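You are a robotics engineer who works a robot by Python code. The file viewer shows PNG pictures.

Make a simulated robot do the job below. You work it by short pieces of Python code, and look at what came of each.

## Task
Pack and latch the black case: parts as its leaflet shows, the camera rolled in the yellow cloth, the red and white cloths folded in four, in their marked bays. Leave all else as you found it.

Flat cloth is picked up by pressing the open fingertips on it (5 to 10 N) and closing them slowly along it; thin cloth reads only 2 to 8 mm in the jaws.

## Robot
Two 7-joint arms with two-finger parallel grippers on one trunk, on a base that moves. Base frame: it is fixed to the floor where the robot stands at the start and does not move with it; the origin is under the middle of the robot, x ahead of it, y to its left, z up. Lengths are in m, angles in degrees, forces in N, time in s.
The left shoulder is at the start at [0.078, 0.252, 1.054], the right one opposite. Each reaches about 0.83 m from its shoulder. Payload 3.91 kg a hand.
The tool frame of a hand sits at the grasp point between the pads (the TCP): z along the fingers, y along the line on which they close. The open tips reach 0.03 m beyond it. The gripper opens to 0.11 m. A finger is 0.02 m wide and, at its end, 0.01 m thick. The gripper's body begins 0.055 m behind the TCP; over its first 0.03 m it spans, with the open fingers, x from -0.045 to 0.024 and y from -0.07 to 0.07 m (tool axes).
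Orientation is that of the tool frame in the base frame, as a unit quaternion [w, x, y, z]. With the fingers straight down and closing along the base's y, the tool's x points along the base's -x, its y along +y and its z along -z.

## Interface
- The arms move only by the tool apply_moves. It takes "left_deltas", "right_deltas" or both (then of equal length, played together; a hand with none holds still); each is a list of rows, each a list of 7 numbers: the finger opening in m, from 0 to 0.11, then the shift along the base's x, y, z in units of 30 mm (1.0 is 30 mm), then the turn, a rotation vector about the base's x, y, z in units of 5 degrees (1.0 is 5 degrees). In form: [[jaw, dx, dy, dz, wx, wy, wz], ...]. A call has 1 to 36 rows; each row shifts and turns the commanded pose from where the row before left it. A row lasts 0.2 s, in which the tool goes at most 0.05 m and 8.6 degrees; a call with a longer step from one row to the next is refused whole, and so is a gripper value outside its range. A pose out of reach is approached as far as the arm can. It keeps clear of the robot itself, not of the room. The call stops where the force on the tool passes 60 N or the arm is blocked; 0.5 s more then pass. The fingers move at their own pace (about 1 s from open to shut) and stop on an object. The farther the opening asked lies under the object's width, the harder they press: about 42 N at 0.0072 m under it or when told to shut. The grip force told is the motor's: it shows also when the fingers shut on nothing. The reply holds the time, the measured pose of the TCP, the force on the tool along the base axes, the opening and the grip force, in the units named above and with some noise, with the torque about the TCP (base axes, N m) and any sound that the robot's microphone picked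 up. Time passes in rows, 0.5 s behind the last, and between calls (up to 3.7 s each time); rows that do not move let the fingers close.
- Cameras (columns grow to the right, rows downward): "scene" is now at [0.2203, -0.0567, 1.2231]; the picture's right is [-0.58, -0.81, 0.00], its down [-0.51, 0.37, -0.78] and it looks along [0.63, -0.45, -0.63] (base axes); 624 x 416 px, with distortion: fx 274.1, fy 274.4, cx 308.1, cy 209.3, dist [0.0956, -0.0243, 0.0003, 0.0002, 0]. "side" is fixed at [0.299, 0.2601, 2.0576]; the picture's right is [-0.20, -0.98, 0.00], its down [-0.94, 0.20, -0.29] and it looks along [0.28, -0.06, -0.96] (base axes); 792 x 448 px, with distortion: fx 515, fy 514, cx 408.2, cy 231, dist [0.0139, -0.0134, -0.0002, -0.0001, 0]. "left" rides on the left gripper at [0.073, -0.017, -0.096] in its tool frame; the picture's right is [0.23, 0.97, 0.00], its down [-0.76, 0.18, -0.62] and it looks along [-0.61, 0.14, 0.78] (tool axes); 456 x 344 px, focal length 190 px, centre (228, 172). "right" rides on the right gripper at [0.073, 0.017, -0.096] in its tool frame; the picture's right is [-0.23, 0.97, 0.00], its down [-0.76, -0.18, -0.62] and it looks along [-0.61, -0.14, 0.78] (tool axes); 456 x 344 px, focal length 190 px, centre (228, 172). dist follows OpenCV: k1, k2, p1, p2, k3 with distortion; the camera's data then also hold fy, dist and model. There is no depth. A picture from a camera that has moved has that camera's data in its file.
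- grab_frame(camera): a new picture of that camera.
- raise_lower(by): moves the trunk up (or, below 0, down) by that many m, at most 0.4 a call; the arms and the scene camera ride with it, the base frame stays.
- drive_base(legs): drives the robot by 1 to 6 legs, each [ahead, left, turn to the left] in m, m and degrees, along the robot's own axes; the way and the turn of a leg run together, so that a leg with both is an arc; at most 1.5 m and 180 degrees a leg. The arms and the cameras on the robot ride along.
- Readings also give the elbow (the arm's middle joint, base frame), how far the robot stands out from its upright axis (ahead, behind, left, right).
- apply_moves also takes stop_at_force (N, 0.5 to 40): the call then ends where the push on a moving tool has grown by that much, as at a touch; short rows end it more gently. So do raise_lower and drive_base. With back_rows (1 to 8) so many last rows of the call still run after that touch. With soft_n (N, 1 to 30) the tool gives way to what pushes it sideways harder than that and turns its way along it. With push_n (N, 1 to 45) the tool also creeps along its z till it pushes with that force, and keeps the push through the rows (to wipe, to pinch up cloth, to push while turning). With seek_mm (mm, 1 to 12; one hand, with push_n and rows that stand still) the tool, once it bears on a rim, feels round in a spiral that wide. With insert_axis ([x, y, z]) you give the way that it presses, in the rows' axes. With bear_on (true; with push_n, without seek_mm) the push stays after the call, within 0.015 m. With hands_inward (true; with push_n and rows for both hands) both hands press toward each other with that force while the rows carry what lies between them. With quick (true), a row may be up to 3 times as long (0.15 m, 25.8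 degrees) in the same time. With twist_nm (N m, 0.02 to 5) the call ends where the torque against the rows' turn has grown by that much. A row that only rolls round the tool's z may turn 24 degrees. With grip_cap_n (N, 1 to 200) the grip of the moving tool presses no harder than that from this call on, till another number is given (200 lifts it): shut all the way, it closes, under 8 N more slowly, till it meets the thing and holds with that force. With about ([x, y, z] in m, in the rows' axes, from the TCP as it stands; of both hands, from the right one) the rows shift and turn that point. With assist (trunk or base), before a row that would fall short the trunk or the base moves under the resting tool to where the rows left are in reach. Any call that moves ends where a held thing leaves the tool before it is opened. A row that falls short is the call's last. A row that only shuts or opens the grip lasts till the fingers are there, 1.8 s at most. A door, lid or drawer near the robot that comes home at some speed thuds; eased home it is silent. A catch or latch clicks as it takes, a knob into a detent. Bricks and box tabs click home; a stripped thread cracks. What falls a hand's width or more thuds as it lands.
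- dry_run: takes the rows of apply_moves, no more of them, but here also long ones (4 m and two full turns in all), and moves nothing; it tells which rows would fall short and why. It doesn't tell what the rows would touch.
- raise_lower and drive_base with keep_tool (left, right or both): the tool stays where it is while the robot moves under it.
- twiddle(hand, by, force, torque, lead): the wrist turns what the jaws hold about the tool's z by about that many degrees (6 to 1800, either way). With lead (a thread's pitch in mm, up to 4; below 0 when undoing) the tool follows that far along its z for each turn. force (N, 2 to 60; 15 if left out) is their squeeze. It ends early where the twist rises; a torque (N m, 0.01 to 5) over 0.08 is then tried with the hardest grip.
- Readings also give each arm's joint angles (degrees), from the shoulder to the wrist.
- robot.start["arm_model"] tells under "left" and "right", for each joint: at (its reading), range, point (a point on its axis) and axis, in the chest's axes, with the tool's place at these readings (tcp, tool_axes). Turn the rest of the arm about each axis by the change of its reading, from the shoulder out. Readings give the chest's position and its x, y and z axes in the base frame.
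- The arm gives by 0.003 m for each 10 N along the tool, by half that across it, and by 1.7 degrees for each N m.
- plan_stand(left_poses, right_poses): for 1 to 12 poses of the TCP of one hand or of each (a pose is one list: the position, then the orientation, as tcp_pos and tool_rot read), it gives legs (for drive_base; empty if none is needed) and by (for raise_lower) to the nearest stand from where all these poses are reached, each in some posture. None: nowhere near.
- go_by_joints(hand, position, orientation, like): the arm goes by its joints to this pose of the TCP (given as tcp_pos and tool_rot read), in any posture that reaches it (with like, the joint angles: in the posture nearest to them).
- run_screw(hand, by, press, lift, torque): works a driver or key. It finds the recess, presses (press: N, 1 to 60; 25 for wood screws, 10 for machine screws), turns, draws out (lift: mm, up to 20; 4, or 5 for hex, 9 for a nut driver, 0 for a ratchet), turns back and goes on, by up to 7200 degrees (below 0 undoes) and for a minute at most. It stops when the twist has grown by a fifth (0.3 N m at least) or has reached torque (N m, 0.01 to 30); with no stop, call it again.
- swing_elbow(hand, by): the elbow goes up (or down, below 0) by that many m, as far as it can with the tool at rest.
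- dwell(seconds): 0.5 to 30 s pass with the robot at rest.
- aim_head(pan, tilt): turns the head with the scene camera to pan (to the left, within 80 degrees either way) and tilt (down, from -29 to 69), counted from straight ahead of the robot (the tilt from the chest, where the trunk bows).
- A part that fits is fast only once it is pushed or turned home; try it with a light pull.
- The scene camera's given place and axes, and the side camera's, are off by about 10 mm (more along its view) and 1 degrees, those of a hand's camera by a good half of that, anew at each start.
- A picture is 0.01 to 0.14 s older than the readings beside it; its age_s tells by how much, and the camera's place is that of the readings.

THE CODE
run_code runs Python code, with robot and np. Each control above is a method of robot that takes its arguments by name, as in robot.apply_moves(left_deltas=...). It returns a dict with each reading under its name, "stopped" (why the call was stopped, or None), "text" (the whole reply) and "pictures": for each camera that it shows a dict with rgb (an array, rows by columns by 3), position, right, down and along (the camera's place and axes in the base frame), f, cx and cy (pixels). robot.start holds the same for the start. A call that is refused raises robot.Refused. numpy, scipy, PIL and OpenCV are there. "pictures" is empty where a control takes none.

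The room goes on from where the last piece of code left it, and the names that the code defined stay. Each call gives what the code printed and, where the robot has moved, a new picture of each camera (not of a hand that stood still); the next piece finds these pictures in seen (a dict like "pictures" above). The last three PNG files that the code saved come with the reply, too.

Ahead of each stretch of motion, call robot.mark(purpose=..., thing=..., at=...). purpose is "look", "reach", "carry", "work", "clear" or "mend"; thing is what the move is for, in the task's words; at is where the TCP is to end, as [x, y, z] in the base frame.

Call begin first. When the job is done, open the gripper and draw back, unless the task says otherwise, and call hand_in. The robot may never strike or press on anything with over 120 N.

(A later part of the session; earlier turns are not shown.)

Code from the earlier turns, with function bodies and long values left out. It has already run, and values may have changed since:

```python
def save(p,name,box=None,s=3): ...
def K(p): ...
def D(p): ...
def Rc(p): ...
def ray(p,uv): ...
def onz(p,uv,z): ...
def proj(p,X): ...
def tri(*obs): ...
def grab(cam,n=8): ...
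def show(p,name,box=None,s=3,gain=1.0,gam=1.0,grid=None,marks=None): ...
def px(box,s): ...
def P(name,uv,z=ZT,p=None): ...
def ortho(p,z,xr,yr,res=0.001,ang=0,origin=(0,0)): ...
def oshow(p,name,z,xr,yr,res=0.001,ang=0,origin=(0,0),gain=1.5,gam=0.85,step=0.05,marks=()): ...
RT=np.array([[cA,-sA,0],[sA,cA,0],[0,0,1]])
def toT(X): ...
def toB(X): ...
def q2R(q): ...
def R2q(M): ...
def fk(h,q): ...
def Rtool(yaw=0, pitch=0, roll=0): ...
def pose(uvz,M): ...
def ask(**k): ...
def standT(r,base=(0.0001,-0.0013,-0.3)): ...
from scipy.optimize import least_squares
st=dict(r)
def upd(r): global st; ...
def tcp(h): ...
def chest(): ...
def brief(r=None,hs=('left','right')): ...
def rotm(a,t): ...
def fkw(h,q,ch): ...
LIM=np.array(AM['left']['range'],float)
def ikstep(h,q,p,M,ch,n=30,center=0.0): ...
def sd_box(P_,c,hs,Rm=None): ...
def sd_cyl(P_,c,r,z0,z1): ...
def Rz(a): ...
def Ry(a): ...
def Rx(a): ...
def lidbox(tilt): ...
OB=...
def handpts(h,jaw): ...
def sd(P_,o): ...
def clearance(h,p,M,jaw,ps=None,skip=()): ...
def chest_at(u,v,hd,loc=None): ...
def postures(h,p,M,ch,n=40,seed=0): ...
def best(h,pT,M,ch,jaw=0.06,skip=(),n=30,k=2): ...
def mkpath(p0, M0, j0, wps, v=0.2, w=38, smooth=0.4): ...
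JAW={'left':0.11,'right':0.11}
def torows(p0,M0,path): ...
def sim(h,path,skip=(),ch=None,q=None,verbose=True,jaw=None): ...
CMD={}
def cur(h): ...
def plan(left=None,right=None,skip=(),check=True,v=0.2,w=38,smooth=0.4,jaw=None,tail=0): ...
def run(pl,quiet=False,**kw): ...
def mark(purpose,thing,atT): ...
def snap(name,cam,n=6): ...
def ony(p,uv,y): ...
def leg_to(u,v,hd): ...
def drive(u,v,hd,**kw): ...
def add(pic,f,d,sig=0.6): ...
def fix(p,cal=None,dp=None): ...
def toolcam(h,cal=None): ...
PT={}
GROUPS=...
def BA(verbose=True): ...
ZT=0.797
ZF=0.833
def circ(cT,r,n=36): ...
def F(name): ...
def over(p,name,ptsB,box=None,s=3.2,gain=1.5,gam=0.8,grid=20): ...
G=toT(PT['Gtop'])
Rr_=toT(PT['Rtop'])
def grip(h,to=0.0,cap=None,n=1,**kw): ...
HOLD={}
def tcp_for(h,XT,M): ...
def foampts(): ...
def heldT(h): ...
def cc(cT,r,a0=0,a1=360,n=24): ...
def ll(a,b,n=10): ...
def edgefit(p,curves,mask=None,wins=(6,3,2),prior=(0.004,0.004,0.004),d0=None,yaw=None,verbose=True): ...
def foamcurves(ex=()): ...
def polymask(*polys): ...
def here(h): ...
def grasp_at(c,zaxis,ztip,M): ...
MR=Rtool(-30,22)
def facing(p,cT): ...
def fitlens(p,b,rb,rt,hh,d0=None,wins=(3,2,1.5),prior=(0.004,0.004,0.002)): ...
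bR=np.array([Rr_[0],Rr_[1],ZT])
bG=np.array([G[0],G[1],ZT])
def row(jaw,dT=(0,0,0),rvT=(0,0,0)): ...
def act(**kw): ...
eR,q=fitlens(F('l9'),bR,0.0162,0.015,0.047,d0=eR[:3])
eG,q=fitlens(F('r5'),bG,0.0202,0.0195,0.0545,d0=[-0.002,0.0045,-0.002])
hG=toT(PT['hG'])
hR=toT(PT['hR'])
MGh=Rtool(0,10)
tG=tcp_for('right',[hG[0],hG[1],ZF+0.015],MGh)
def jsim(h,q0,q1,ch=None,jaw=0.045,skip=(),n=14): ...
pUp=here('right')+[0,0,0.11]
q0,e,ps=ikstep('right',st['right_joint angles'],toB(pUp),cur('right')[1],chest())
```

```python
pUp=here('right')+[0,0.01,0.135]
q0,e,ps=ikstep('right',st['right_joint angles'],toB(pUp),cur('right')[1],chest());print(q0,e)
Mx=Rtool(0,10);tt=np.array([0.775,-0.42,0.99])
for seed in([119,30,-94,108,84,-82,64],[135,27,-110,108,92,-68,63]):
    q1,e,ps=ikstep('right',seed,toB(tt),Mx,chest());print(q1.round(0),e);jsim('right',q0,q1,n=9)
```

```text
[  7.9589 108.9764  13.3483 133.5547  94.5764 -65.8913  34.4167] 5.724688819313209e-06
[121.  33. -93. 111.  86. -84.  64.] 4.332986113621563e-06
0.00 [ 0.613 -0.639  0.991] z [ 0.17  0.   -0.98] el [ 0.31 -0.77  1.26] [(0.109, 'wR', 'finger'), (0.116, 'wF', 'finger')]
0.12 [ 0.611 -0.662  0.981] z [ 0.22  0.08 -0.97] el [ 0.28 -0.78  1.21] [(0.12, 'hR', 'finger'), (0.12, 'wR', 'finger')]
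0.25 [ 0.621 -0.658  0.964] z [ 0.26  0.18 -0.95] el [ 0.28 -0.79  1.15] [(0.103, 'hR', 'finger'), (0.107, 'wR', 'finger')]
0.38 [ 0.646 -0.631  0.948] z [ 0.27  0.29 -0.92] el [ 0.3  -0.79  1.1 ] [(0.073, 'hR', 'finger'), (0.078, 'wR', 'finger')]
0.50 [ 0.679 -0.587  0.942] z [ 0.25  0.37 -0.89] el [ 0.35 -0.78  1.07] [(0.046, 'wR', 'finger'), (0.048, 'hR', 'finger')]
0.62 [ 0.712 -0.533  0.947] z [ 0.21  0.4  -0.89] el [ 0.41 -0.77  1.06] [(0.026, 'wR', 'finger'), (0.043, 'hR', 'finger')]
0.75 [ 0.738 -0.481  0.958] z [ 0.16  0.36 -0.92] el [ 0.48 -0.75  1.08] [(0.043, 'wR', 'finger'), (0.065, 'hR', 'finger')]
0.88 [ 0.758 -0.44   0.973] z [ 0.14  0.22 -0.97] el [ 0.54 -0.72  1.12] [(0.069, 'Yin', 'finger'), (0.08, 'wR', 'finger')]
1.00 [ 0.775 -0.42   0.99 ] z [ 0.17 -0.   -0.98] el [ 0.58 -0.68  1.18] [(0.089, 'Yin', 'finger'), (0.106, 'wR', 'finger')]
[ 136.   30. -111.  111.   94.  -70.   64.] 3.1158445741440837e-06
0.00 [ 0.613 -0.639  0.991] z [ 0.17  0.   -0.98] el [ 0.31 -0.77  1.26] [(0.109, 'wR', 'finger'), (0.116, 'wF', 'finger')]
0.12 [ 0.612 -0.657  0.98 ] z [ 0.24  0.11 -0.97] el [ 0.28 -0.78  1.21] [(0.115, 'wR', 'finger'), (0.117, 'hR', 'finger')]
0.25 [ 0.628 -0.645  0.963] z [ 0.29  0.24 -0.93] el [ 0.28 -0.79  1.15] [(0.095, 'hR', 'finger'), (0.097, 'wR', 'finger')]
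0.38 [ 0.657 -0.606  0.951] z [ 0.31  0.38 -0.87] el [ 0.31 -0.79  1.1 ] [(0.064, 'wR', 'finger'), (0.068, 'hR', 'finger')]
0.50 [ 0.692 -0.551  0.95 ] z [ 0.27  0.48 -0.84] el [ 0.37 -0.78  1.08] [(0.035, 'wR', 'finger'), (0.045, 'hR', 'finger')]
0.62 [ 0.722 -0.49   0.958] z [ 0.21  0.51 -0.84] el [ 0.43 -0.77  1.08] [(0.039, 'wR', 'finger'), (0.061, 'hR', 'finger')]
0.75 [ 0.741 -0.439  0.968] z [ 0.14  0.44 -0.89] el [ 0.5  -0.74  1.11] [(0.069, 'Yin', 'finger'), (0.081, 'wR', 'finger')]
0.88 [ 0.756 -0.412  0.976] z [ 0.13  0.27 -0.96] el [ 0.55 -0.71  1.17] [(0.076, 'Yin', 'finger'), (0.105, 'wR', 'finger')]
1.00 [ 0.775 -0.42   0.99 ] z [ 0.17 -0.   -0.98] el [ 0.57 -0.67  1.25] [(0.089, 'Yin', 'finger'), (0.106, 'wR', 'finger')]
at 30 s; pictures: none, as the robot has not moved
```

```python
tt=np.array([0.785,-0.41,1.02])
mark('carry','green lens',tG-[0,0,0.036])
pl=plan(right=[(here('right')+[0,0,0.05],None,0,0.12),(here('right')+[0,0.01,0.166],None,0,0.1)],
        left=[(here('left')+[0,0,0.06],None,0),([0.92,0.13,0.955],MR,0),([0.83,0.05,0.96],Rtool(-35,22),0)],jaw=0.045)
r=run(pl)
q1,e,ps=ikstep('right',[128,31,-100,111,90,-80,64],toB(tt),Mx,chest());print(q1.round(0),e);jsim('right',st['right_joint angles'],q1,n=9)
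```

```text
left rows 10 ikerr 0.0000 margin 12 q [ 96.  87. -74. 132.  77. -68.  26.] elbow [0.59 0.34 1.15] 
   clear [(0.038, 'table', 'finger', 0), (0.068, 'cam', 'hand', 0), (0.075, 'leaf', 'fore', 0), (0.077, 'cam', 'finger', 3), (0.077, 'leaf', 'hand', 1)]
right rows 10 ikerr 0.0000 margin 11 q [ 12. 109.  16. 133.  99. -70.  33.] elbow [ 0.31 -0.77  1.26] 
   clear [(0.034, 'table', 'finger', 0), (0.056, 'wR', 'hand', 0), (0.058, 'wF', 'hand', 0), (0.063, 'hR', 'finger', 0), (0.078, 'A', 'finger', 2)]
dry: every row is in reach
t 31.9 stopped: None
  left T [0.83   0.0508 0.9606] z [ 0.3068 -0.2208 -0.9258] y [ 0.5735  0.8192 -0.0053] F [-0.1976  0.0309 -0.9   ] open 0.033 grip 19.8 
     q [92.9, 87.5, -71.2, 131.9, 77.8, -67.9, 26.0] elbowT [0.5877 0.3402 1.148 ]
  right T [ 0.6134 -0.6394  1.0223] z [ 0.1739  0.0006 -0.9848] y [-0.0015  1.      0.0003] F [ 0.0988 -0.0155 -1.7   ] open 0.0413 grip 19.8 
     q [12.3, 109.3, 15.1, 132.7, 99.7, -70.1, 32.5] elbowT [ 0.3063 -0.7718  1.2628]
  baseT [ 0.3379 -0.1991] -14.5 chestT [ 0.3801 -0.2082  1.1633] head [-18.6, 53.2]
  >> left joints allow a turn about the tool's z of: [190.0, -140.0]
  >> right joints allow a turn about the tool's z of: [160.0, -200.0]
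[129.  30. -98. 108.  93. -81.  63.] 3.1431504798983334e-06
0.00 [ 0.613 -0.64   1.022] z [ 0.17  0.   -0.99] el [ 0.31 -0.77  1.26] [(0.133, 'wR', 'finger'), (0.139, 'wF', 'finger')]
0.12 [ 0.613 -0.661  1.011] z [ 0.23  0.1  -0.97] el [ 0.28 -0.78  1.21] [(0.14, 'wR', 'finger'), (0.144, 'hR', 'finger')]
0.25 [ 0.628 -0.656  0.993] z [ 0.28  0.23 -0.93] el [ 0.28 -0.79  1.15] [(0.125, 'hR', 'finger'), (0.125, 'wR', 'finger')]
0.38 [ 0.657 -0.626  0.979] z [ 0.29  0.35 -0.89] el [ 0.31 -0.79  1.11] [(0.097, 'wR', 'finger'), (0.102, 'hR', 'finger')]
0.50 [ 0.693 -0.577  0.975] z [ 0.27  0.44 -0.86] el [ 0.36 -0.78  1.08] [(0.072, 'hR', 'finger'), (0.072, 'wR', 'finger')]
0.62 [ 0.726 -0.519  0.981] z [ 0.21  0.47 -0.86] el [ 0.43 -0.77  1.08] [(0.056, 'wR', 'finger'), (0.077, 'hR', 'finger')]
0.75 [ 0.75  -0.465  0.993] z [ 0.15  0.4  -0.9 ] el [ 0.5  -0.74  1.1 ] [(0.081, 'wR', 'finger'), (0.087, 'Yin', 'finger')]
0.88 [ 0.768 -0.425  1.005] z [ 0.13  0.25 -0.96] el [ 0.55 -0.71  1.16] [(0.098, 'Yin', 'finger'), (0.114, 'wR', 'finger')]
1.00 [ 0.785 -0.41   1.02 ] z [ 0.17 -0.   -0.98] el [ 0.58 -0.67  1.23] [(0.109, 'lid', 'finger'), (0.118, 'Yin', 'finger')]
at 32 s; pictures: scene, right, left, side
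```

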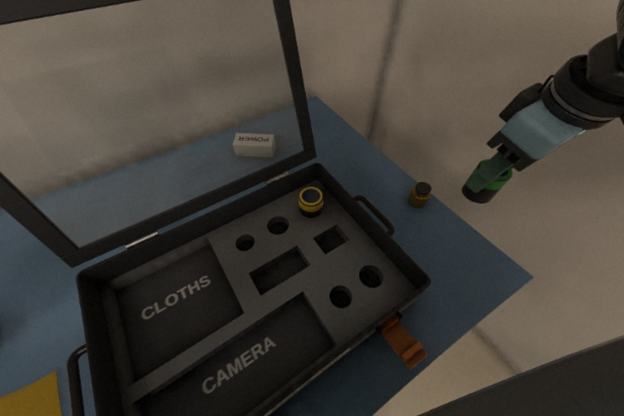

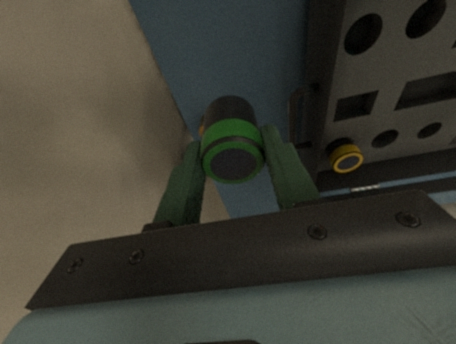

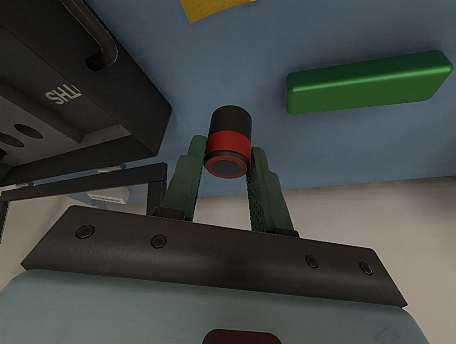

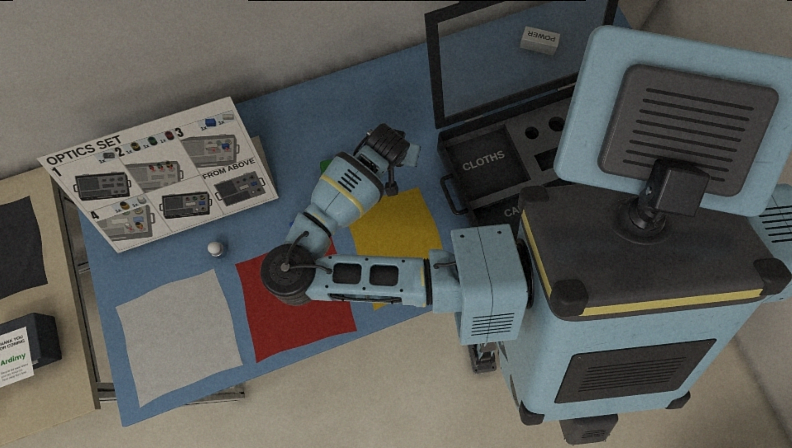

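```python
def gojoints(h,pT,M,like):
    r=upd(robot.go_by_joints(hand=h,position=[float(x) for x in toB(pT)],orientation=R2q(M),like=[float(x) for x in like]));CMD.pop(h,None);brief(r,(h,));return r
r=gojoints('right',tt,Mx,q1)
if not r['stopped']:
    pl=plan(right=[(tG+[0,0,0.04],MGh,0),(tG,MGh,0,0.1)],jaw=0.045)
    r=run(pl)
    r6=snap('r6','right');p=F('r6');Lb=heldT('right')
    HANDR=[(0,260),(70,238),(140,225),(185,137),(285,118),(330,195),(456,180),(456,344),(0,344)]
    d,qa=edgefit(p,foamcurves(('hY',)),polymask(HANDR,[(198,140),(202,108),(212,95),(232,90),(250,96),(258,110),(264,130)]),wins=(8,4,2))
    e,qb=fitlens(p,Lb,0.0202,0.0195,0.0545,wins=(2,1.5))
    over(p,'a.png',np.vstack([qa,qb]),(60,0,420,240),4,gain=2.5)
    print('hole-lens',(hG+d[:3])-(Lb+e[:3]))
```

```text
Traceback (most recent call last):
  File "code34", line 4, in <module>
    r=gojoints('right',tt,Mx,q1)
  File "code34", line 3, in gojoints
    r=upd(robot.go_by_joints(hand=h,position=[float(x) for x in toB(pT)],orientation=R2q(M),like=[float(x) for x in like]));CMD.pop(h,None);brief(r,(h,));return r
          ~~~~~~~~~~~~~~~~~~^^^^^^^^^^^^^^^^^^^^^^^^^^^^^^^^^^^^^^^^^^^^^^^^^^^^^^^^^^^^^^^^^^^^^^^^^^^^^^^^^^^^^^^^^^^^^^
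Refused: it found no way there; nothing moved
at 32 s; pictures: scene, side
```

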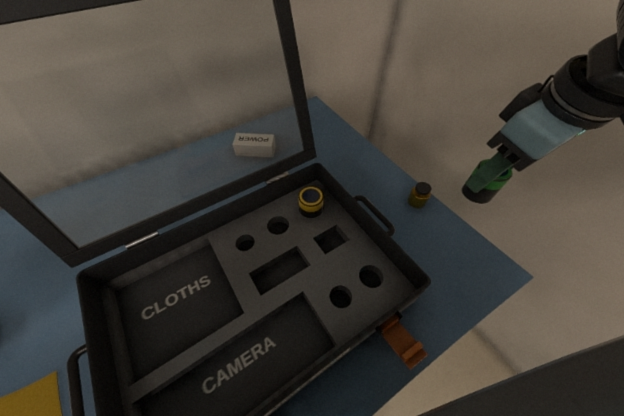

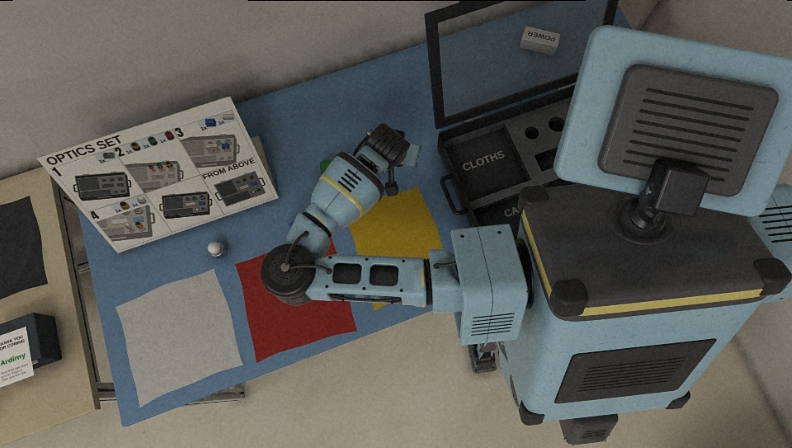

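```python
def selfmotion(h,q,p,M,ch,sgn,n=60,step=3):
    out=[];q=np.array(q,float);prev=None
    for i in range(n):
        pp,MM,ps,ax=fkw(h,q,ch);J=np.vstack([np.cross(ax,pp-ps).T,0.3*ax.T]);nv=np.linalg.svd(J)[2][-1]
        if prev is None:
            q2=q+nv*0.5;nv=nv*np.sign((fkw(h,q2,ch)[2][3][2]-ps[3][2])*sgn)
        else:nv=nv*np.sign(nv@prev)
        prev=nv;q=q+nv*step
        if (q<LIM[:,0]).any() or (q>LIM[:,1]).any():break
        q,e,ps=ikstep(h,q,p,M,ch);out.append((q.copy(),toT(ps[3])))
    return out
p,M=cur('right')
for du,dv in((0,0),(-0.04,0),(0,-0.05)):
    pp=p+toB([du,dv,0]);q,e,ps=ikstep('right',st['right_joint angles'],pp,M,chest());print(du,dv)
    for q,el in selfmotion('right',q,pp,M,chest(),-1,80,4)[::6]:print('  ',q.round(0),el.round(3))
```

```text
0 0
   [ 11. 107.  18. 133.  99. -72.  33.] [ 0.306 -0.775  1.253]
   [ -2. 101.  34. 133.  96. -80.  34.] [ 0.308 -0.784  1.214]
   [-18.  98.  52. 133.  94. -84.  34.] [ 0.31  -0.788  1.193]
   [-34.  97.  69. 133.  93. -86.  35.] [ 0.312 -0.789  1.18 ]
   [-51.  96.  86. 133.  93. -88.  35.] [ 0.313 -0.79   1.169]
-0.04 0
   [ 45.  95. -10. 139.  95. -84.  33.] [ 0.267 -0.782  1.189]
   [ 62.  92. -26. 139.  94. -88.  34.] [ 0.271 -0.784  1.17 ]
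   [ 80.  91. -43. 139.  94. -89.  34.] [ 0.272 -0.785  1.165]
   [ 97.  91. -59. 139.  94. -89.  34.] [ 0.272 -0.785  1.163]
   [114.  91. -76. 139.  94. -90.  34.] [ 0.272 -0.785  1.161]
   [131.  91. -93. 139.  94. -90.  34.] [ 0.273 -0.785  1.16 ]
   [ 148.   91. -110.  139.   94.  -90.   34.] [ 0.273 -0.785  1.159]
   [ 165.   91. -127.  139.   94.  -91.   34.] [ 0.273 -0.785  1.157]
0 -0.05
   [ 18. 100.  12. 126.  97. -79.  23.] [ 0.286 -0.782  1.214]
   [  4.  95.  29. 126.  94. -84.  24.] [ 0.288 -0.786  1.186]
   [-12.  93.  46. 126.  94. -86.  24.] [ 0.289 -0.787  1.175]
   [-29.  93.  63. 126.  93. -88.  24.] [ 0.29  -0.788  1.169]
   [-46.  92.  81. 126.  93. -88.  24.] [ 0.291 -0.788  1.165]
   [-62.  92.  98. 126.  92. -89.  24.] [ 0.292 -0.788  1.161]
at 32 s; pictures: none, as the robot has not moved
```

```python
done=False
for tt,seed in (([0.785,-0.41,1.02],[115,30,-85,108,85,-92,63]),([0.77,-0.47,1.02],[120,40,-90,112,88,-85,55]),([0.73,-0.54,1.02],[110,55,-80,120,88,-90,50]),([0.69,-0.6,1.02],[100,65,-70,125,88,-90,45])):
    q1,e,ps=ikstep('right',seed,toB(tt),Mx,chest());print(tt,q1.round(0),round(e,4))
    try:
        r=gojoints('right',np.array(tt),Mx,q1);done=True;break
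    except robot.Refused as ex:print('  ',ex)
```

```text
[0.785, -0.41, 1.02] [117.  30. -83. 108.  85. -92.  63.] 0.0
   it found no way there; nothing moved
[0.77, -0.47, 1.02] [122.  40. -89. 112.  89. -87.  57.] 0.0
   it found no way there; nothing moved
[0.73, -0.54, 1.02] [114.  54. -79. 119.  87. -93.  50.] 0.0
   it found no way there; nothing moved
[0.69, -0.6, 1.02] [105.  66. -68. 123.  87. -95.  41.] 0.0
   it found no way there; nothing moved
at 32 s; pictures: scene, side
```

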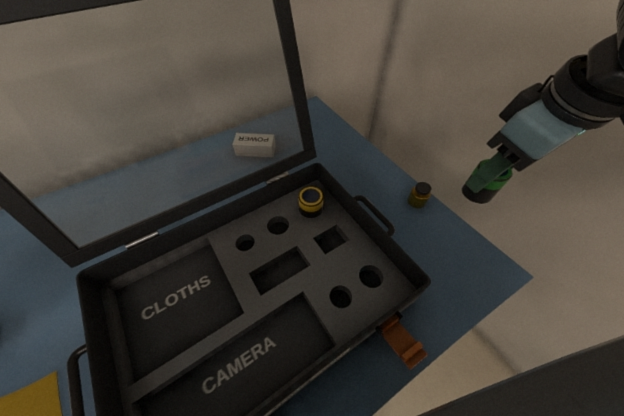

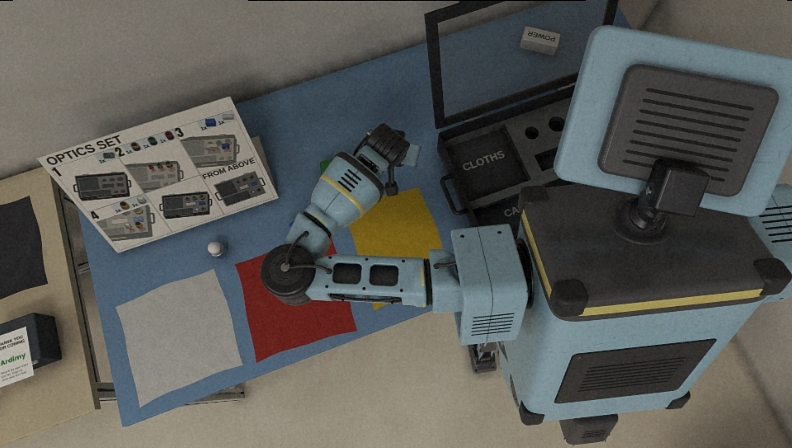

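```python
p,M=cur('right')
for tgt_ in([0.575,-0.64,1.0],[0.57,-0.645,0.995]):
    q,e,ps=ikstep('right',st['right_joint angles'],toB(tgt_),M,chest());print(tgt_,q.round(0),toT(ps[3]))
    for q,el in selfmotion('right',q,toB(tgt_),M,chest(),-1,50,4)[::6]:print('  ',q.round(0),el.round(3))
```

```text
[0.575, -0.64, 1.0] [ 40.  97. -11. 139.  92. -79.  33.] [ 0.2675 -0.7811  1.1982]
   [ 43.  96. -13. 139.  92. -80.  33.] [ 0.268 -0.782  1.19 ]
   [ 60.  93. -29. 139.  91. -84.  34.] [ 0.269 -0.784  1.17 ]
   [ 77.  92. -45. 139.  90. -85.  34.] [ 0.27  -0.784  1.164]
   [ 94.  91. -62. 139.  90. -86.  34.] [ 0.27  -0.785  1.161]
   [111.  91. -79. 139.  90. -86.  34.] [ 0.271 -0.785  1.159]
   [129.  91. -96. 139.  90. -87.  34.] [ 0.271 -0.785  1.157]
   [ 146.   91. -113.  139.   90.  -87.   34.] [ 0.271 -0.785  1.155]
   [ 163.   92. -130.  139.   90.  -88.   34.] [ 0.271 -0.785  1.152]
[0.57, -0.645, 0.995] [ 39. 104. -15. 139.  94. -71.  32.] [ 0.2604 -0.7731  1.2327]
   [ 42. 102. -16. 139.  93. -73.  32.] [ 0.26  -0.775  1.222]
   [ 59.  96. -30. 139.  91. -80.  32.] [ 0.26  -0.781  1.185]
   [ 76.  94. -46. 139.  90. -83.  32.] [ 0.26  -0.782  1.172]
   [ 93.  93. -63. 139.  90. -84.  32.] [ 0.261 -0.782  1.165]
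   [110.  93. -79. 139.  90. -85.  32.] [ 0.261 -0.783  1.159]
   [128.  93. -96. 139.  89. -86.  32.] [ 0.262 -0.783  1.155]
   [ 145.   93. -113.  139.   89.  -87.   32.] [ 0.263 -0.783  1.15 ]
   [ 162.   94. -129.  139.   89.  -88.   32.] [ 0.263 -0.783  1.143]
at 32 s; pictures: none, as the robot has not moved
```

```python
mark('carry','green lens',tG-[0,0,0.036])
r=run(plan(right=[([0.567,-0.645,0.995],None,0,0.12)],check=False))
by=1.168-st['right_elbow'][2];print(by)
r=upd(robot.swing_elbow(hand='right',by=float(by)));brief(r,('right',))
pl=plan(right=[([0.66,-0.60,0.985],MGh,0),(tG+[-0.015,-0.02,0.055],MGh,0),(tG,MGh,0,0.1)],jaw=0.045)
```

```text
t 33.3 stopped: None
  right T [ 0.5673 -0.6451  0.9949] z [ 0.1739  0.0006 -0.9848] y [-0.0015  1.      0.0003] F [ 0.3273  0.1512 -1.7   ] open 0.0413 grip 19.8 
     q [42.0, 103.5, -17.4, 139.9, 93.2, -71.6, 31.5] elbowT [ 0.2576 -0.7733  1.23  ]
  baseT [ 0.338  -0.1991] -14.5 chestT [ 0.38   -0.2081  1.164 ] head [-18.6, 53.2]
  >> right joints allow a turn about the tool's z of: [140.0, -200.0]
-0.062000000000000055
t 35.0 stopped: None
  right T [ 0.5672 -0.6453  0.995 ] z [ 0.1757 -0.0016 -0.9844] y [-0.0013  1.     -0.0018] F [ 0.0679 -0.2131 -1.4   ] open 0.0413 grip 19.9 
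     q [78.3, 94.5, -48.3, 139.9, 90.2, -82.6, 31.9] elbowT [ 0.2573 -0.7812  1.1731]
  baseT [ 0.3379 -0.1991] -14.5 chestT [ 0.3799 -0.208   1.1633] head [-18.6, 53.2]
right rows 14 ikerr 0.0000 margin 5 q [ 95.  24. -75. 101.  65. -94.  58.] elbow [ 0.6  -0.64  1.05] 
   clear [(0.025, 'Yin', 'finger', 12), (0.046, 'foam', 'finger', 13), (0.049, 'wB', 'finger', 13), (0.054, 'lid', 'finger', 13), (0.059, 'wR', 'finger', 6)]
dry: every row is in reach
at 35 s; pictures: scene, right, side
```

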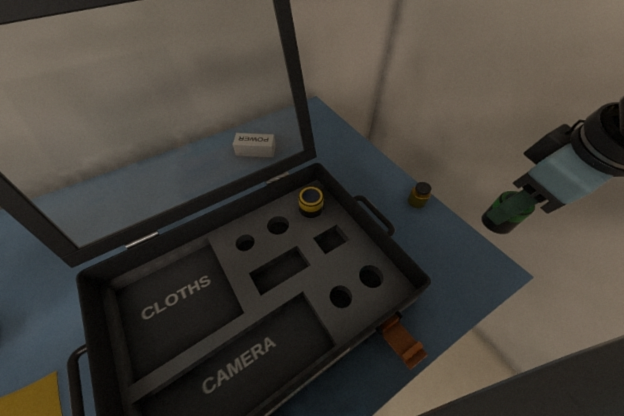

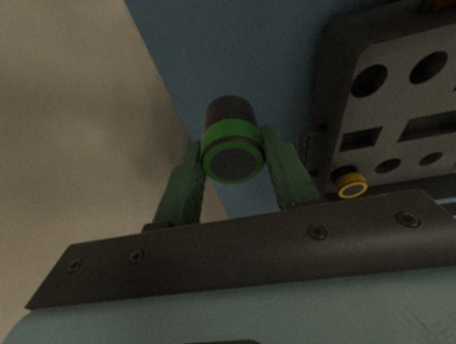

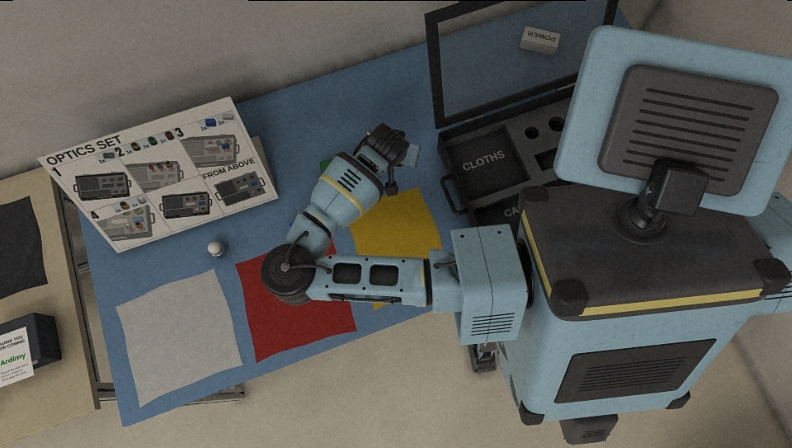

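```python
r=run(pl)
r6=snap('r6','right');p=F('r6');Lb=heldT('right')
HANDR=[(0,260),(70,238),(140,225),(185,137),(285,118),(330,195),(456,180),(456,344),(0,344)]
d,qa=edgefit(p,foamcurves(('hY',)),polymask(HANDR,[(198,140),(202,108),(212,95),(232,90),(250,96),(258,110),(264,130)]),wins=(8,4,2))
e,qb=fitlens(p,Lb,0.0202,0.0195,0.0545,wins=(2,1.5))
over(p,'a.png',np.vstack([qa,qb]),(60,0,420,240),4,gain=2.5)
print('hole-lens',(hG+d[:3])-(Lb+e[:3]))
```

```text
t 38.0 stopped: None
  right T [ 0.8097 -0.39    0.9098] z [ 0.1718 -0.0018 -0.9851] y [ 0.0046  1.     -0.001 ] F [ 0.0988 -0.0155 -1.3   ] open 0.0413 grip 19.7 
     q [93.5, 23.3, -73.1, 101.5, 63.3, -96.2, 57.7] elbowT [ 0.5952 -0.6335  1.0462]
  baseT [ 0.338  -0.1991] -14.5 chestT [ 0.3805 -0.2079  1.1627] head [-18.6, 53.2]
  >> right joints allow a turn about the tool's z of: [130.0, -230.0]
edgefit d(mm) [-1.   5.7 -1.9] yaw 0.0 n 71 med err 0.47 sd [ 0.1  0.1  0.2 10. ]
edgefit d(mm) [-0.8  0.5  0.8] yaw 0.0 n 51 med err 0.27 sd [ 0.2  0.1  0.3 10. ]
hole-lens [ 0.0001  0.006  -0.0179]
at 38 s; pictures: scene, right, side, a.png
```

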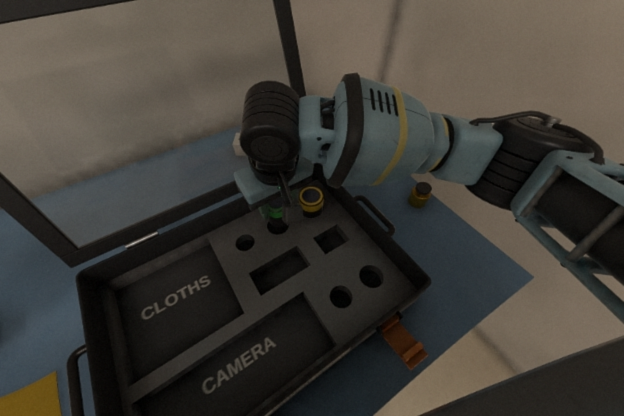

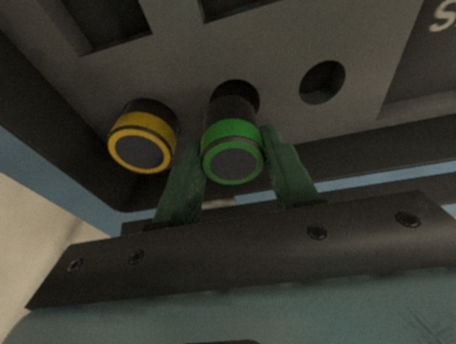

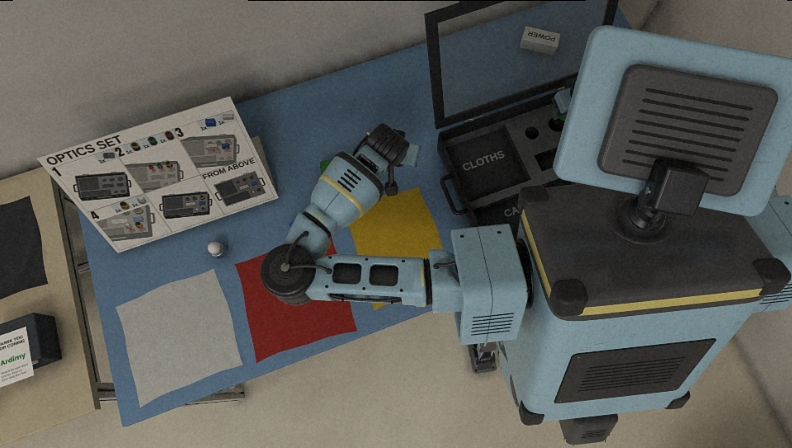

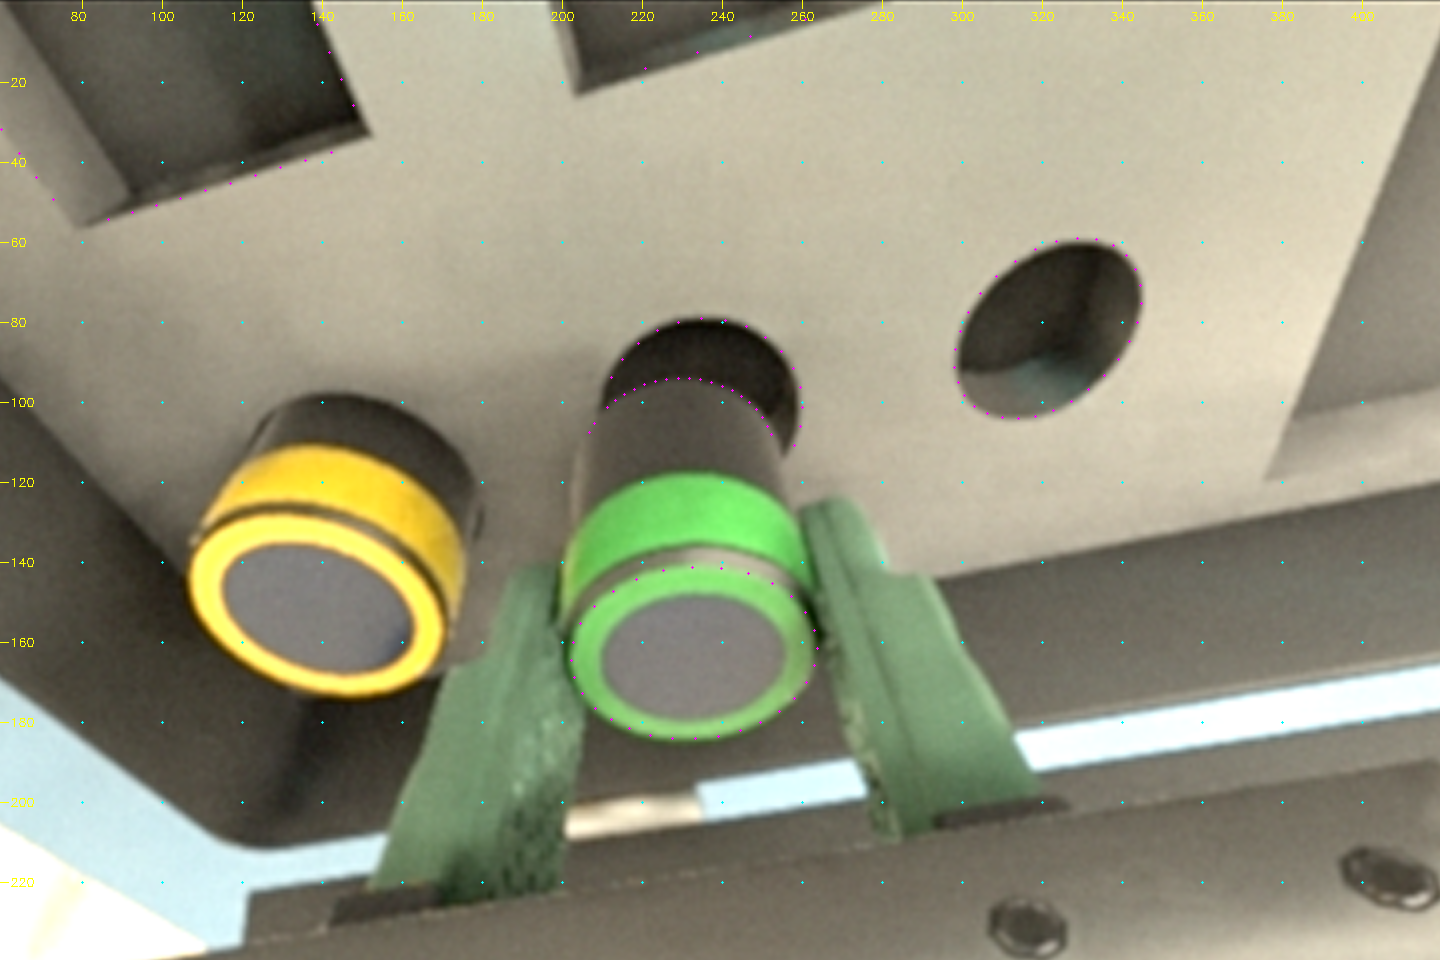

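```python
def insert(h,dd,depth,f=5):
    p0=here(h);dd=np.array([dd[0],dd[1],0])
    pl=plan(**{h:[(p0+dd+[0,0,-0.007],None,0.0,0.025),(p0+dd+[0,0,-depth],None,0.0,0.025)]},check=False,smooth=0.2)
    r=run(pl,stop_at_force=f);print('went down',p0[2]-here(h)[2]);return r
r=insert('right',(0,0.0056),0.046)
r7=snap('r7','right',3);show(r7,'a.png',(100,40,360,260),4,gain=2.5,gam=0.8)
```

```text
t 40.7 stopped: stopped in row 11 (right hand): the force on the tool changed by as much as was asked; the commanded pose now lies on the row's line, as far along as the tool got
  right T [ 0.8098 -0.3841  0.8698] z [ 0.1718 -0.0009 -0.9851] y [-0.0053  1.     -0.0018] F [-0.0988  0.0155  0.1   ] open 0.0413 grip 19.9 
     q [90.6, 22.6, -76.1, 99.4, 59.9, -92.0, 56.9] elbowT [ 0.5905 -0.6289  1.0291]
  baseT [ 0.338 -0.199] -14.5 chestT [ 0.38   -0.2077  1.1632] head [-18.6, 53.2]
  >> right joints allow a turn about the tool's z of: [140.0, -240.0]
  >> stopped in row 11 (right hand): the force on the tool changed by as much as was asked; the commanded pose now lies on the row's line, as far along as the tool got
went down 0.039623566985140024
at 41 s; pictures: scene, right, side, a.png
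```

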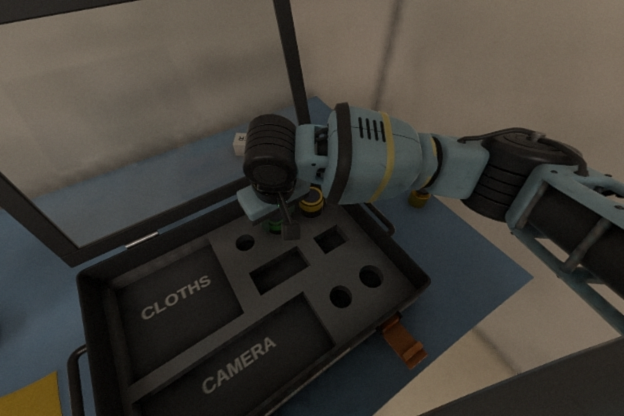

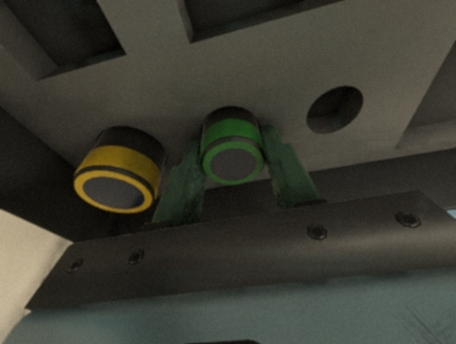

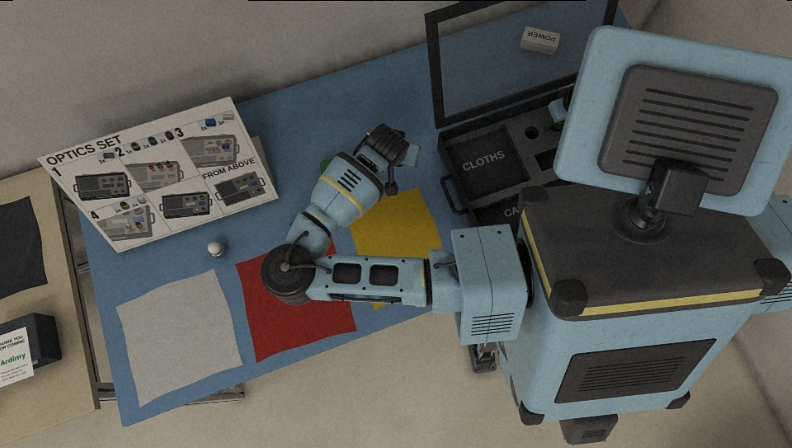

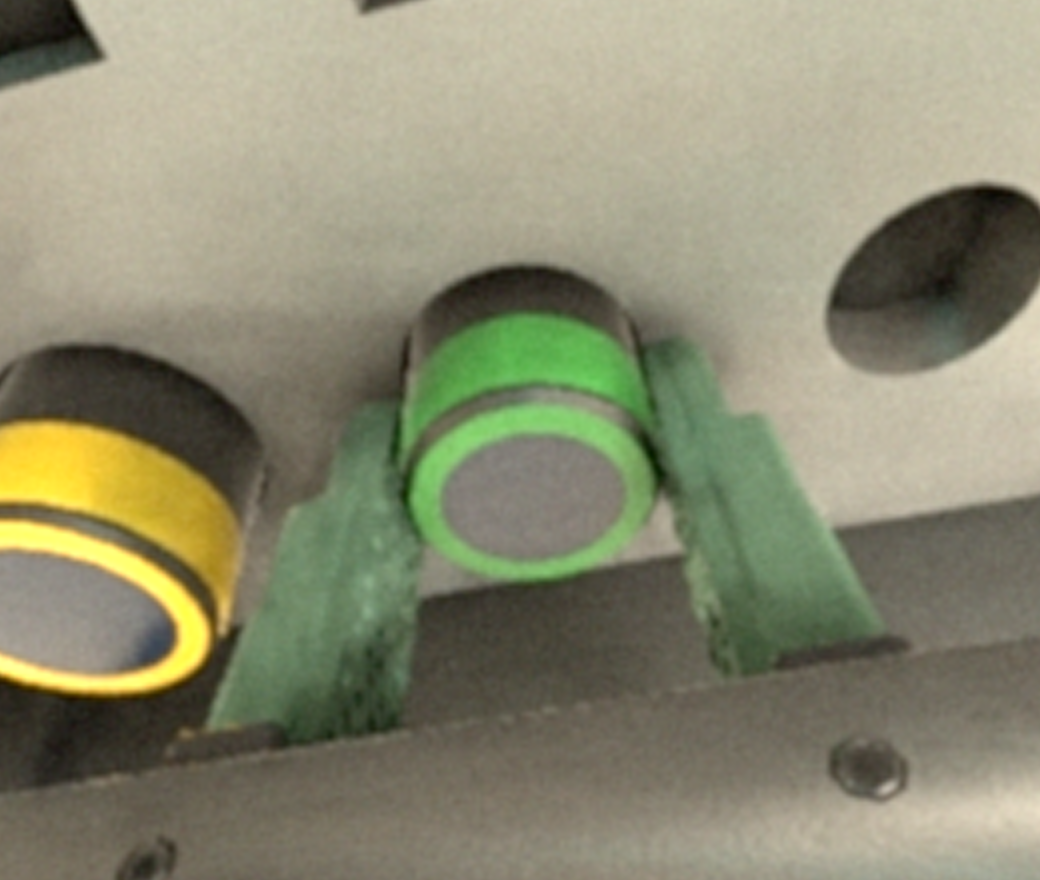

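```python
side2=snap('side2','side');show(side2,'a.png',(440,0,792,448),3,gain=1.6,gam=0.8,grid=20)
ct,cR=chest();ps_=F('side2')
def sym(uvl,uvr):
    f=lambda x:np.r_[proj(ps_,ct+cR@[x[0],x[1],x[2]])[0]-uvl,proj(ps_,ct+cR@[x[0],-x[1],x[2]])[0]-uvr]
    s=least_squares(f,[-0.1,0.15,0]);return s.x,s.fun.round(1)
print(sym((527,417),(685,403)),sym((565,297),(775,272)))
def onchesty(uv,y):
    o,d=ray(ps_,uv);o=cR.T@(o-ct);d=cR.T@d;return o+d*(y-o[1])/d[1]
for y in(0.14,0.16):print(y,[onchesty(uv,y).round(3) for uv in((521,192),(497,350),(553,305),(520,420))])
```

```text
(array([-0.1272,  0.1618, -0.2967]), array([ 0.2,  1.9, -0.2, -1.9])) (array([-0.1125,  0.1547,  0.1157]), array([-0.1, -1.3,  0.1,  1.3]))
0.14 [array([0.176, 0.14 , 0.045]), array([ 0.167,  0.14 , -0.553]), array([-0.06 ,  0.14 ,  0.011]), array([-0.061,  0.14 , -0.475])]
0.16 [array([0.121, 0.16 , 0.101]), array([ 0.112,  0.16 , -0.449]), array([-0.097,  0.16 ,  0.069]), array([-0.098,  0.16 , -0.377])]
at 41 s; pictures: a.png
```

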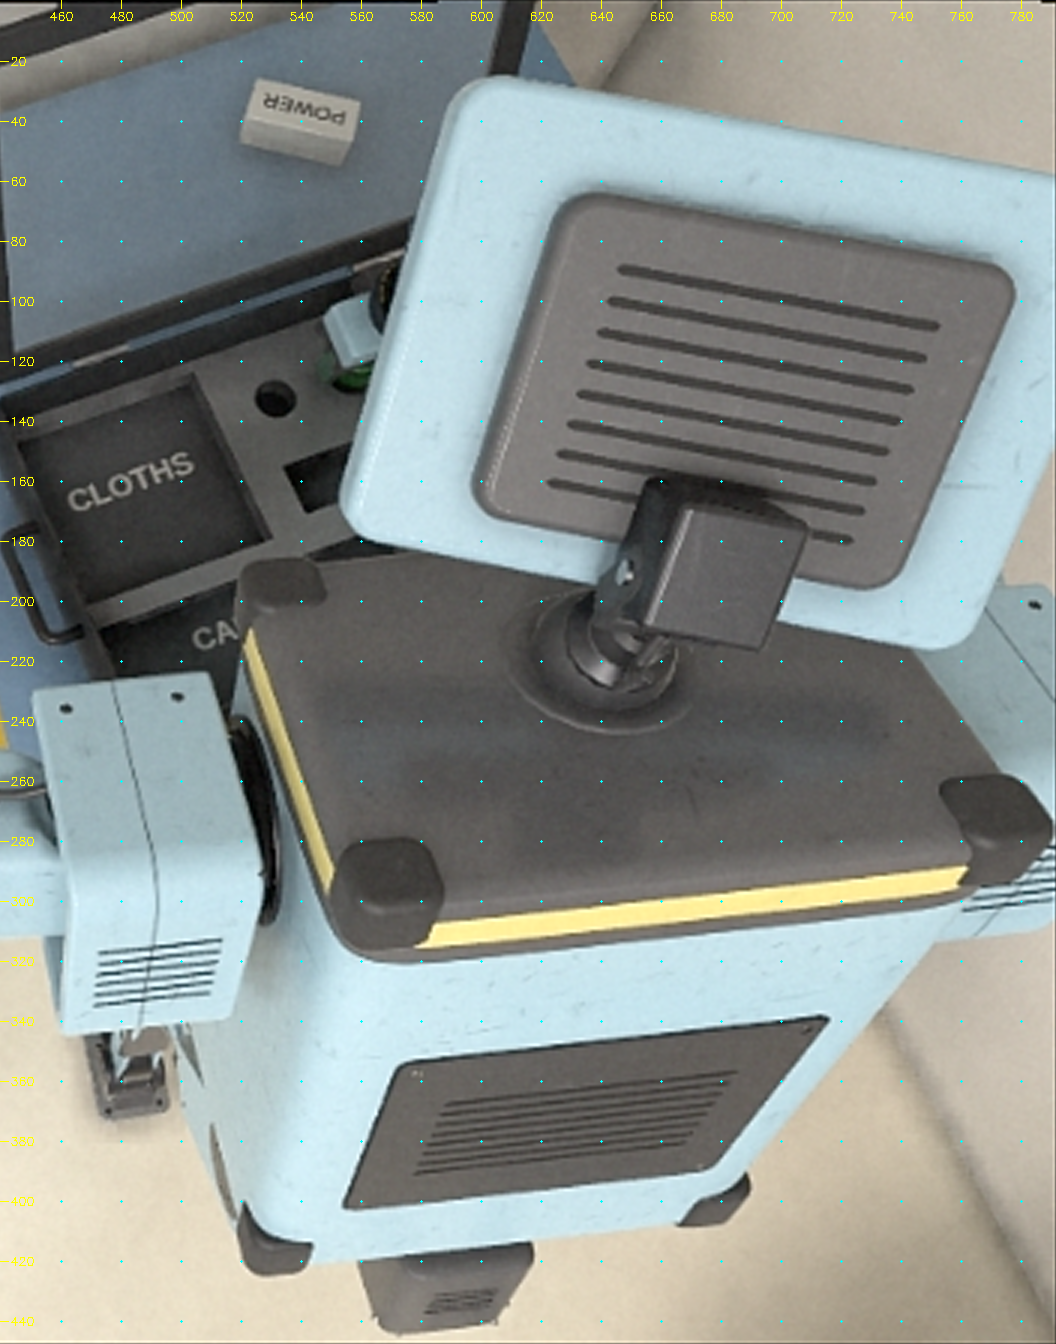

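```python
OB['Gin']=('c',hG[:2],0.021,0.81,0.866)
PB=np.mean([toT(PT[k]) for k in GROUPS['pT']],0);print(PB)
OB['pow']=('b',[PB[0],PB[1],0.816],[0.05,0.0225,0.019],Rz(53.8))
pw=np.mean([toT(PT['pow'+s]) for s in('FL','FR','NL','NR')],0);tg=np.mean([toT(PT['trig'+s]) for s in('FL','FR','NL','NR')],0);print(pw,tg)
b=st['robot x, y, heading'];Rb=Rz(b[2]);CHL=(Rb.T@(chest()[0]-[b[0],b[1],0]),Rb.T@chest()[1])
def trunk_clear(u,v,hd):
    t,Rr=chest_at(u,v,hd);P_=np.array([t+Rr@[0.13,y,z] for y in np.linspace(-0.175,0.175,8) for z in(-0.315,-0.28,-0.24,-0.2)])@RT
    return min((round(float(sd(P_,o).min()),3),k) for k,o in OB.items())
def scan(h,pT,M,ch,seed,jaw=0.06,skip=()):
    q,e,ps=ikstep(h,seed,toB(pT),M,ch,80)
    if e>1e-3:return None
    L_=[(q,toT(ps[3]))]+selfmotion(h,q,toB(pT),M,ch,1,14,5)+selfmotion(h,q,toB(pT),M,ch,-1,14,5);out=[]
    for q,el in L_:
        p_,M_,ps,_=fkw(h,q,ch);c=clearance(h,p_,M_,jaw,ps,skip);ca=[x for x in c if x[2]!='finger']
        out.append((ca[0],np.minimum(q-LIM[:,0],LIM[:,1]-q).min(),q,el))
    return out
for stand in[(0.37,-0.4,25),(0.37,-0.5,25),(0.36,-0.45,35),(0.40,-0.5,10),(0.35,-0.4,45)]:
    ch=chest_at(*stand);print(stand,trunk_clear(*stand))
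    for th in(25,35,45):
        M=Rtool(53.8,th);g,zd=grasp_at(PB,0.83,0.826,M)
        o=scan('right',g,M,ch,[90,40,-70,50,70,-50,0],skip=('pow','table'))
        if o is None:print('  ',th,'unreachable');continue
        o.sort(key=lambda x:-min(x[0][0],0.06)-min(x[1],15)/1500);x=o[0];print('  ',th,x[0],round(x[1]),x[2].round(0),x[3].round(2))
```

```text
[ 1.0756 -0.4663  0.8344]
[ 0.7293 -0.3468  0.8331] [ 0.7288 -0.4616  0.8333]
(0.37, -0.4, 25) (0.029, 'table')
   25 (0.002, 'lid', 'fore') 56 [ 87.  56. -70.  85.  76. -59.  -3.] [ 0.81 -0.76  1.06]
   35 (0.013, 'lid', 'fore') 54 [ 81.  61. -69.  90.  76. -46.  -3.] [ 0.79 -0.79  1.06]
   45 (0.022, 'lid', 'fore') 52 [ 76.  64. -67.  92.  76. -33.  -4.] [ 0.78 -0.8   1.06]
(0.37, -0.5, 25) (0.029, 'table')
   25 (0.007, 'lid', 'fore') 53 [ 90.  43. -73.  79.  70. -62.   5.] [ 0.84 -0.79  1.05]
   35 (0.015, 'lid', 'fore') 59 [ 86.  48. -71.  85.  67. -50.   8.] [ 0.82 -0.81  1.04]
   45 (0.022, 'lid', 'fore') 56 [ 81.  51. -70.  88.  62. -38.  10.] [ 0.81 -0.84  1.03]
(0.36, -0.45, 35) (0.026, 'table')
   25 (0.006, 'lid', 'fore') 53 [ 83.  66. -70.  91.  75. -56.   5.] [ 0.84 -0.78  1.08]
   35 (0.015, 'lid', 'fore') 49 [ 78.  71. -69.  95.  73. -42.   7.] [ 0.82 -0.8   1.08]
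   45 (0.022, 'lid', 'fore') 47 [ 72.  74. -68.  97.  69. -28.  10.] [ 0.81 -0.82  1.08]
(0.4, -0.5, 10) (0.035, 'table')
   25 (0.005, 'lid', 'fore') 43 [ 96.  20. -80.  66.  72. -61.   0.] [ 0.82 -0.77  1.06]
   35 (0.015, 'lid', 'fore') 49 [ 93.  26. -79.  74.  69. -50.   3.] [ 0.81 -0.8   1.04]
   45 (0.022, 'lid', 'fore') 52 [ 86.  29. -74.  78.  63. -41.   3.] [ 0.79 -0.83  1.02]
(0.35, -0.4, 45) (0.026, 'latchR')
   25 (0.001, 'lid', 'fore') 47 [ 71.  89. -68.  97.  87. -43.  -1.] [ 0.83 -0.75  1.14]
   35 (0.011, 'lid', 'fore') 30 [ 116.   93. -117.  100.   87.  -29.   -3.] [ 0.81 -0.77  1.14]
   45 (0.022, 'lid', 'fore') 43 [ 53.  95. -64. 101.  96.  -9.  -9.] [ 0.81 -0.76  1.16]
at 41 s; pictures: none, as the robot has not moved
```

```python
mark('clear','green lens',here('right')+[0,0,0.06])
grip('right',0.053)
MRh=Rtool(-40,22);tR=tcp_for('left',[hR[0],hR[1]-0.0025,ZF+0.015],MRh)
pl=plan(right=[(here('right')+[-0.004,0,0.055],None,0.053,0.12),([0.74,-0.5,0.975],Rtool(8,16),0.06),([0.63,-0.70,0.975],Rtool(25,28),0.08)],
        left=[([0.77,-0.04,0.965],MRh,0,0.14),([0.785,-0.24,0.96],MRh,0),(tR+[0,0,0.03],MRh,0),(tR,MRh,0,0.1)],jaw=0.05)
```

```text
t 41.3 stopped: None
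  right T [ 0.8098 -0.384   0.8697] z [ 0.1698 -0.0008 -0.9855] y [-0.0053  1.     -0.0017] F [ 0.0679 -0.2131 -0.1   ] open 0.0533 grip 0.2 
     q [90.5, 22.6, -76.1, 99.4, 59.9, -92.0, 57.0] elbowT [ 0.5905 -0.6289  1.0291]
  baseT [ 0.338 -0.199] -14.5 chestT [ 0.3802 -0.2077  1.1632] head [-18.6, 53.2]
  >> right joints allow a turn about the tool's z of: [140.0, -240.0]
left rows 15 ikerr 0.0101 margin 3 q [ 97.  20. -83. 109.  55. -85.  61.] elbow [0.78 0.04 1.06] 
   clear [(0.027, 'Gin', 'finger', 14), (0.031, 'wB', 'finger', 13), (0.036, 'lid', 'finger', 13), (0.043, 'foam', 'finger', 14), (0.05, 'wL', 'finger', 4)]
right rows 15 ikerr 0.0000 margin 15 q [ 87.  97. -67. 124.  97. -57. -14.] elbow [ 0.24 -0.78  1.17] 
   clear [(-0.001, 'Gin', 'finger', 0), (0.012, 'foam', 'finger', 0), (0.02, 'Yin', 'finger', 0), (0.048, 'table', 'finger', 0), (0.05, 'wB', 'finger', 1)]
dry: every row is in reach
at 41 s; pictures: scene, right, side
```

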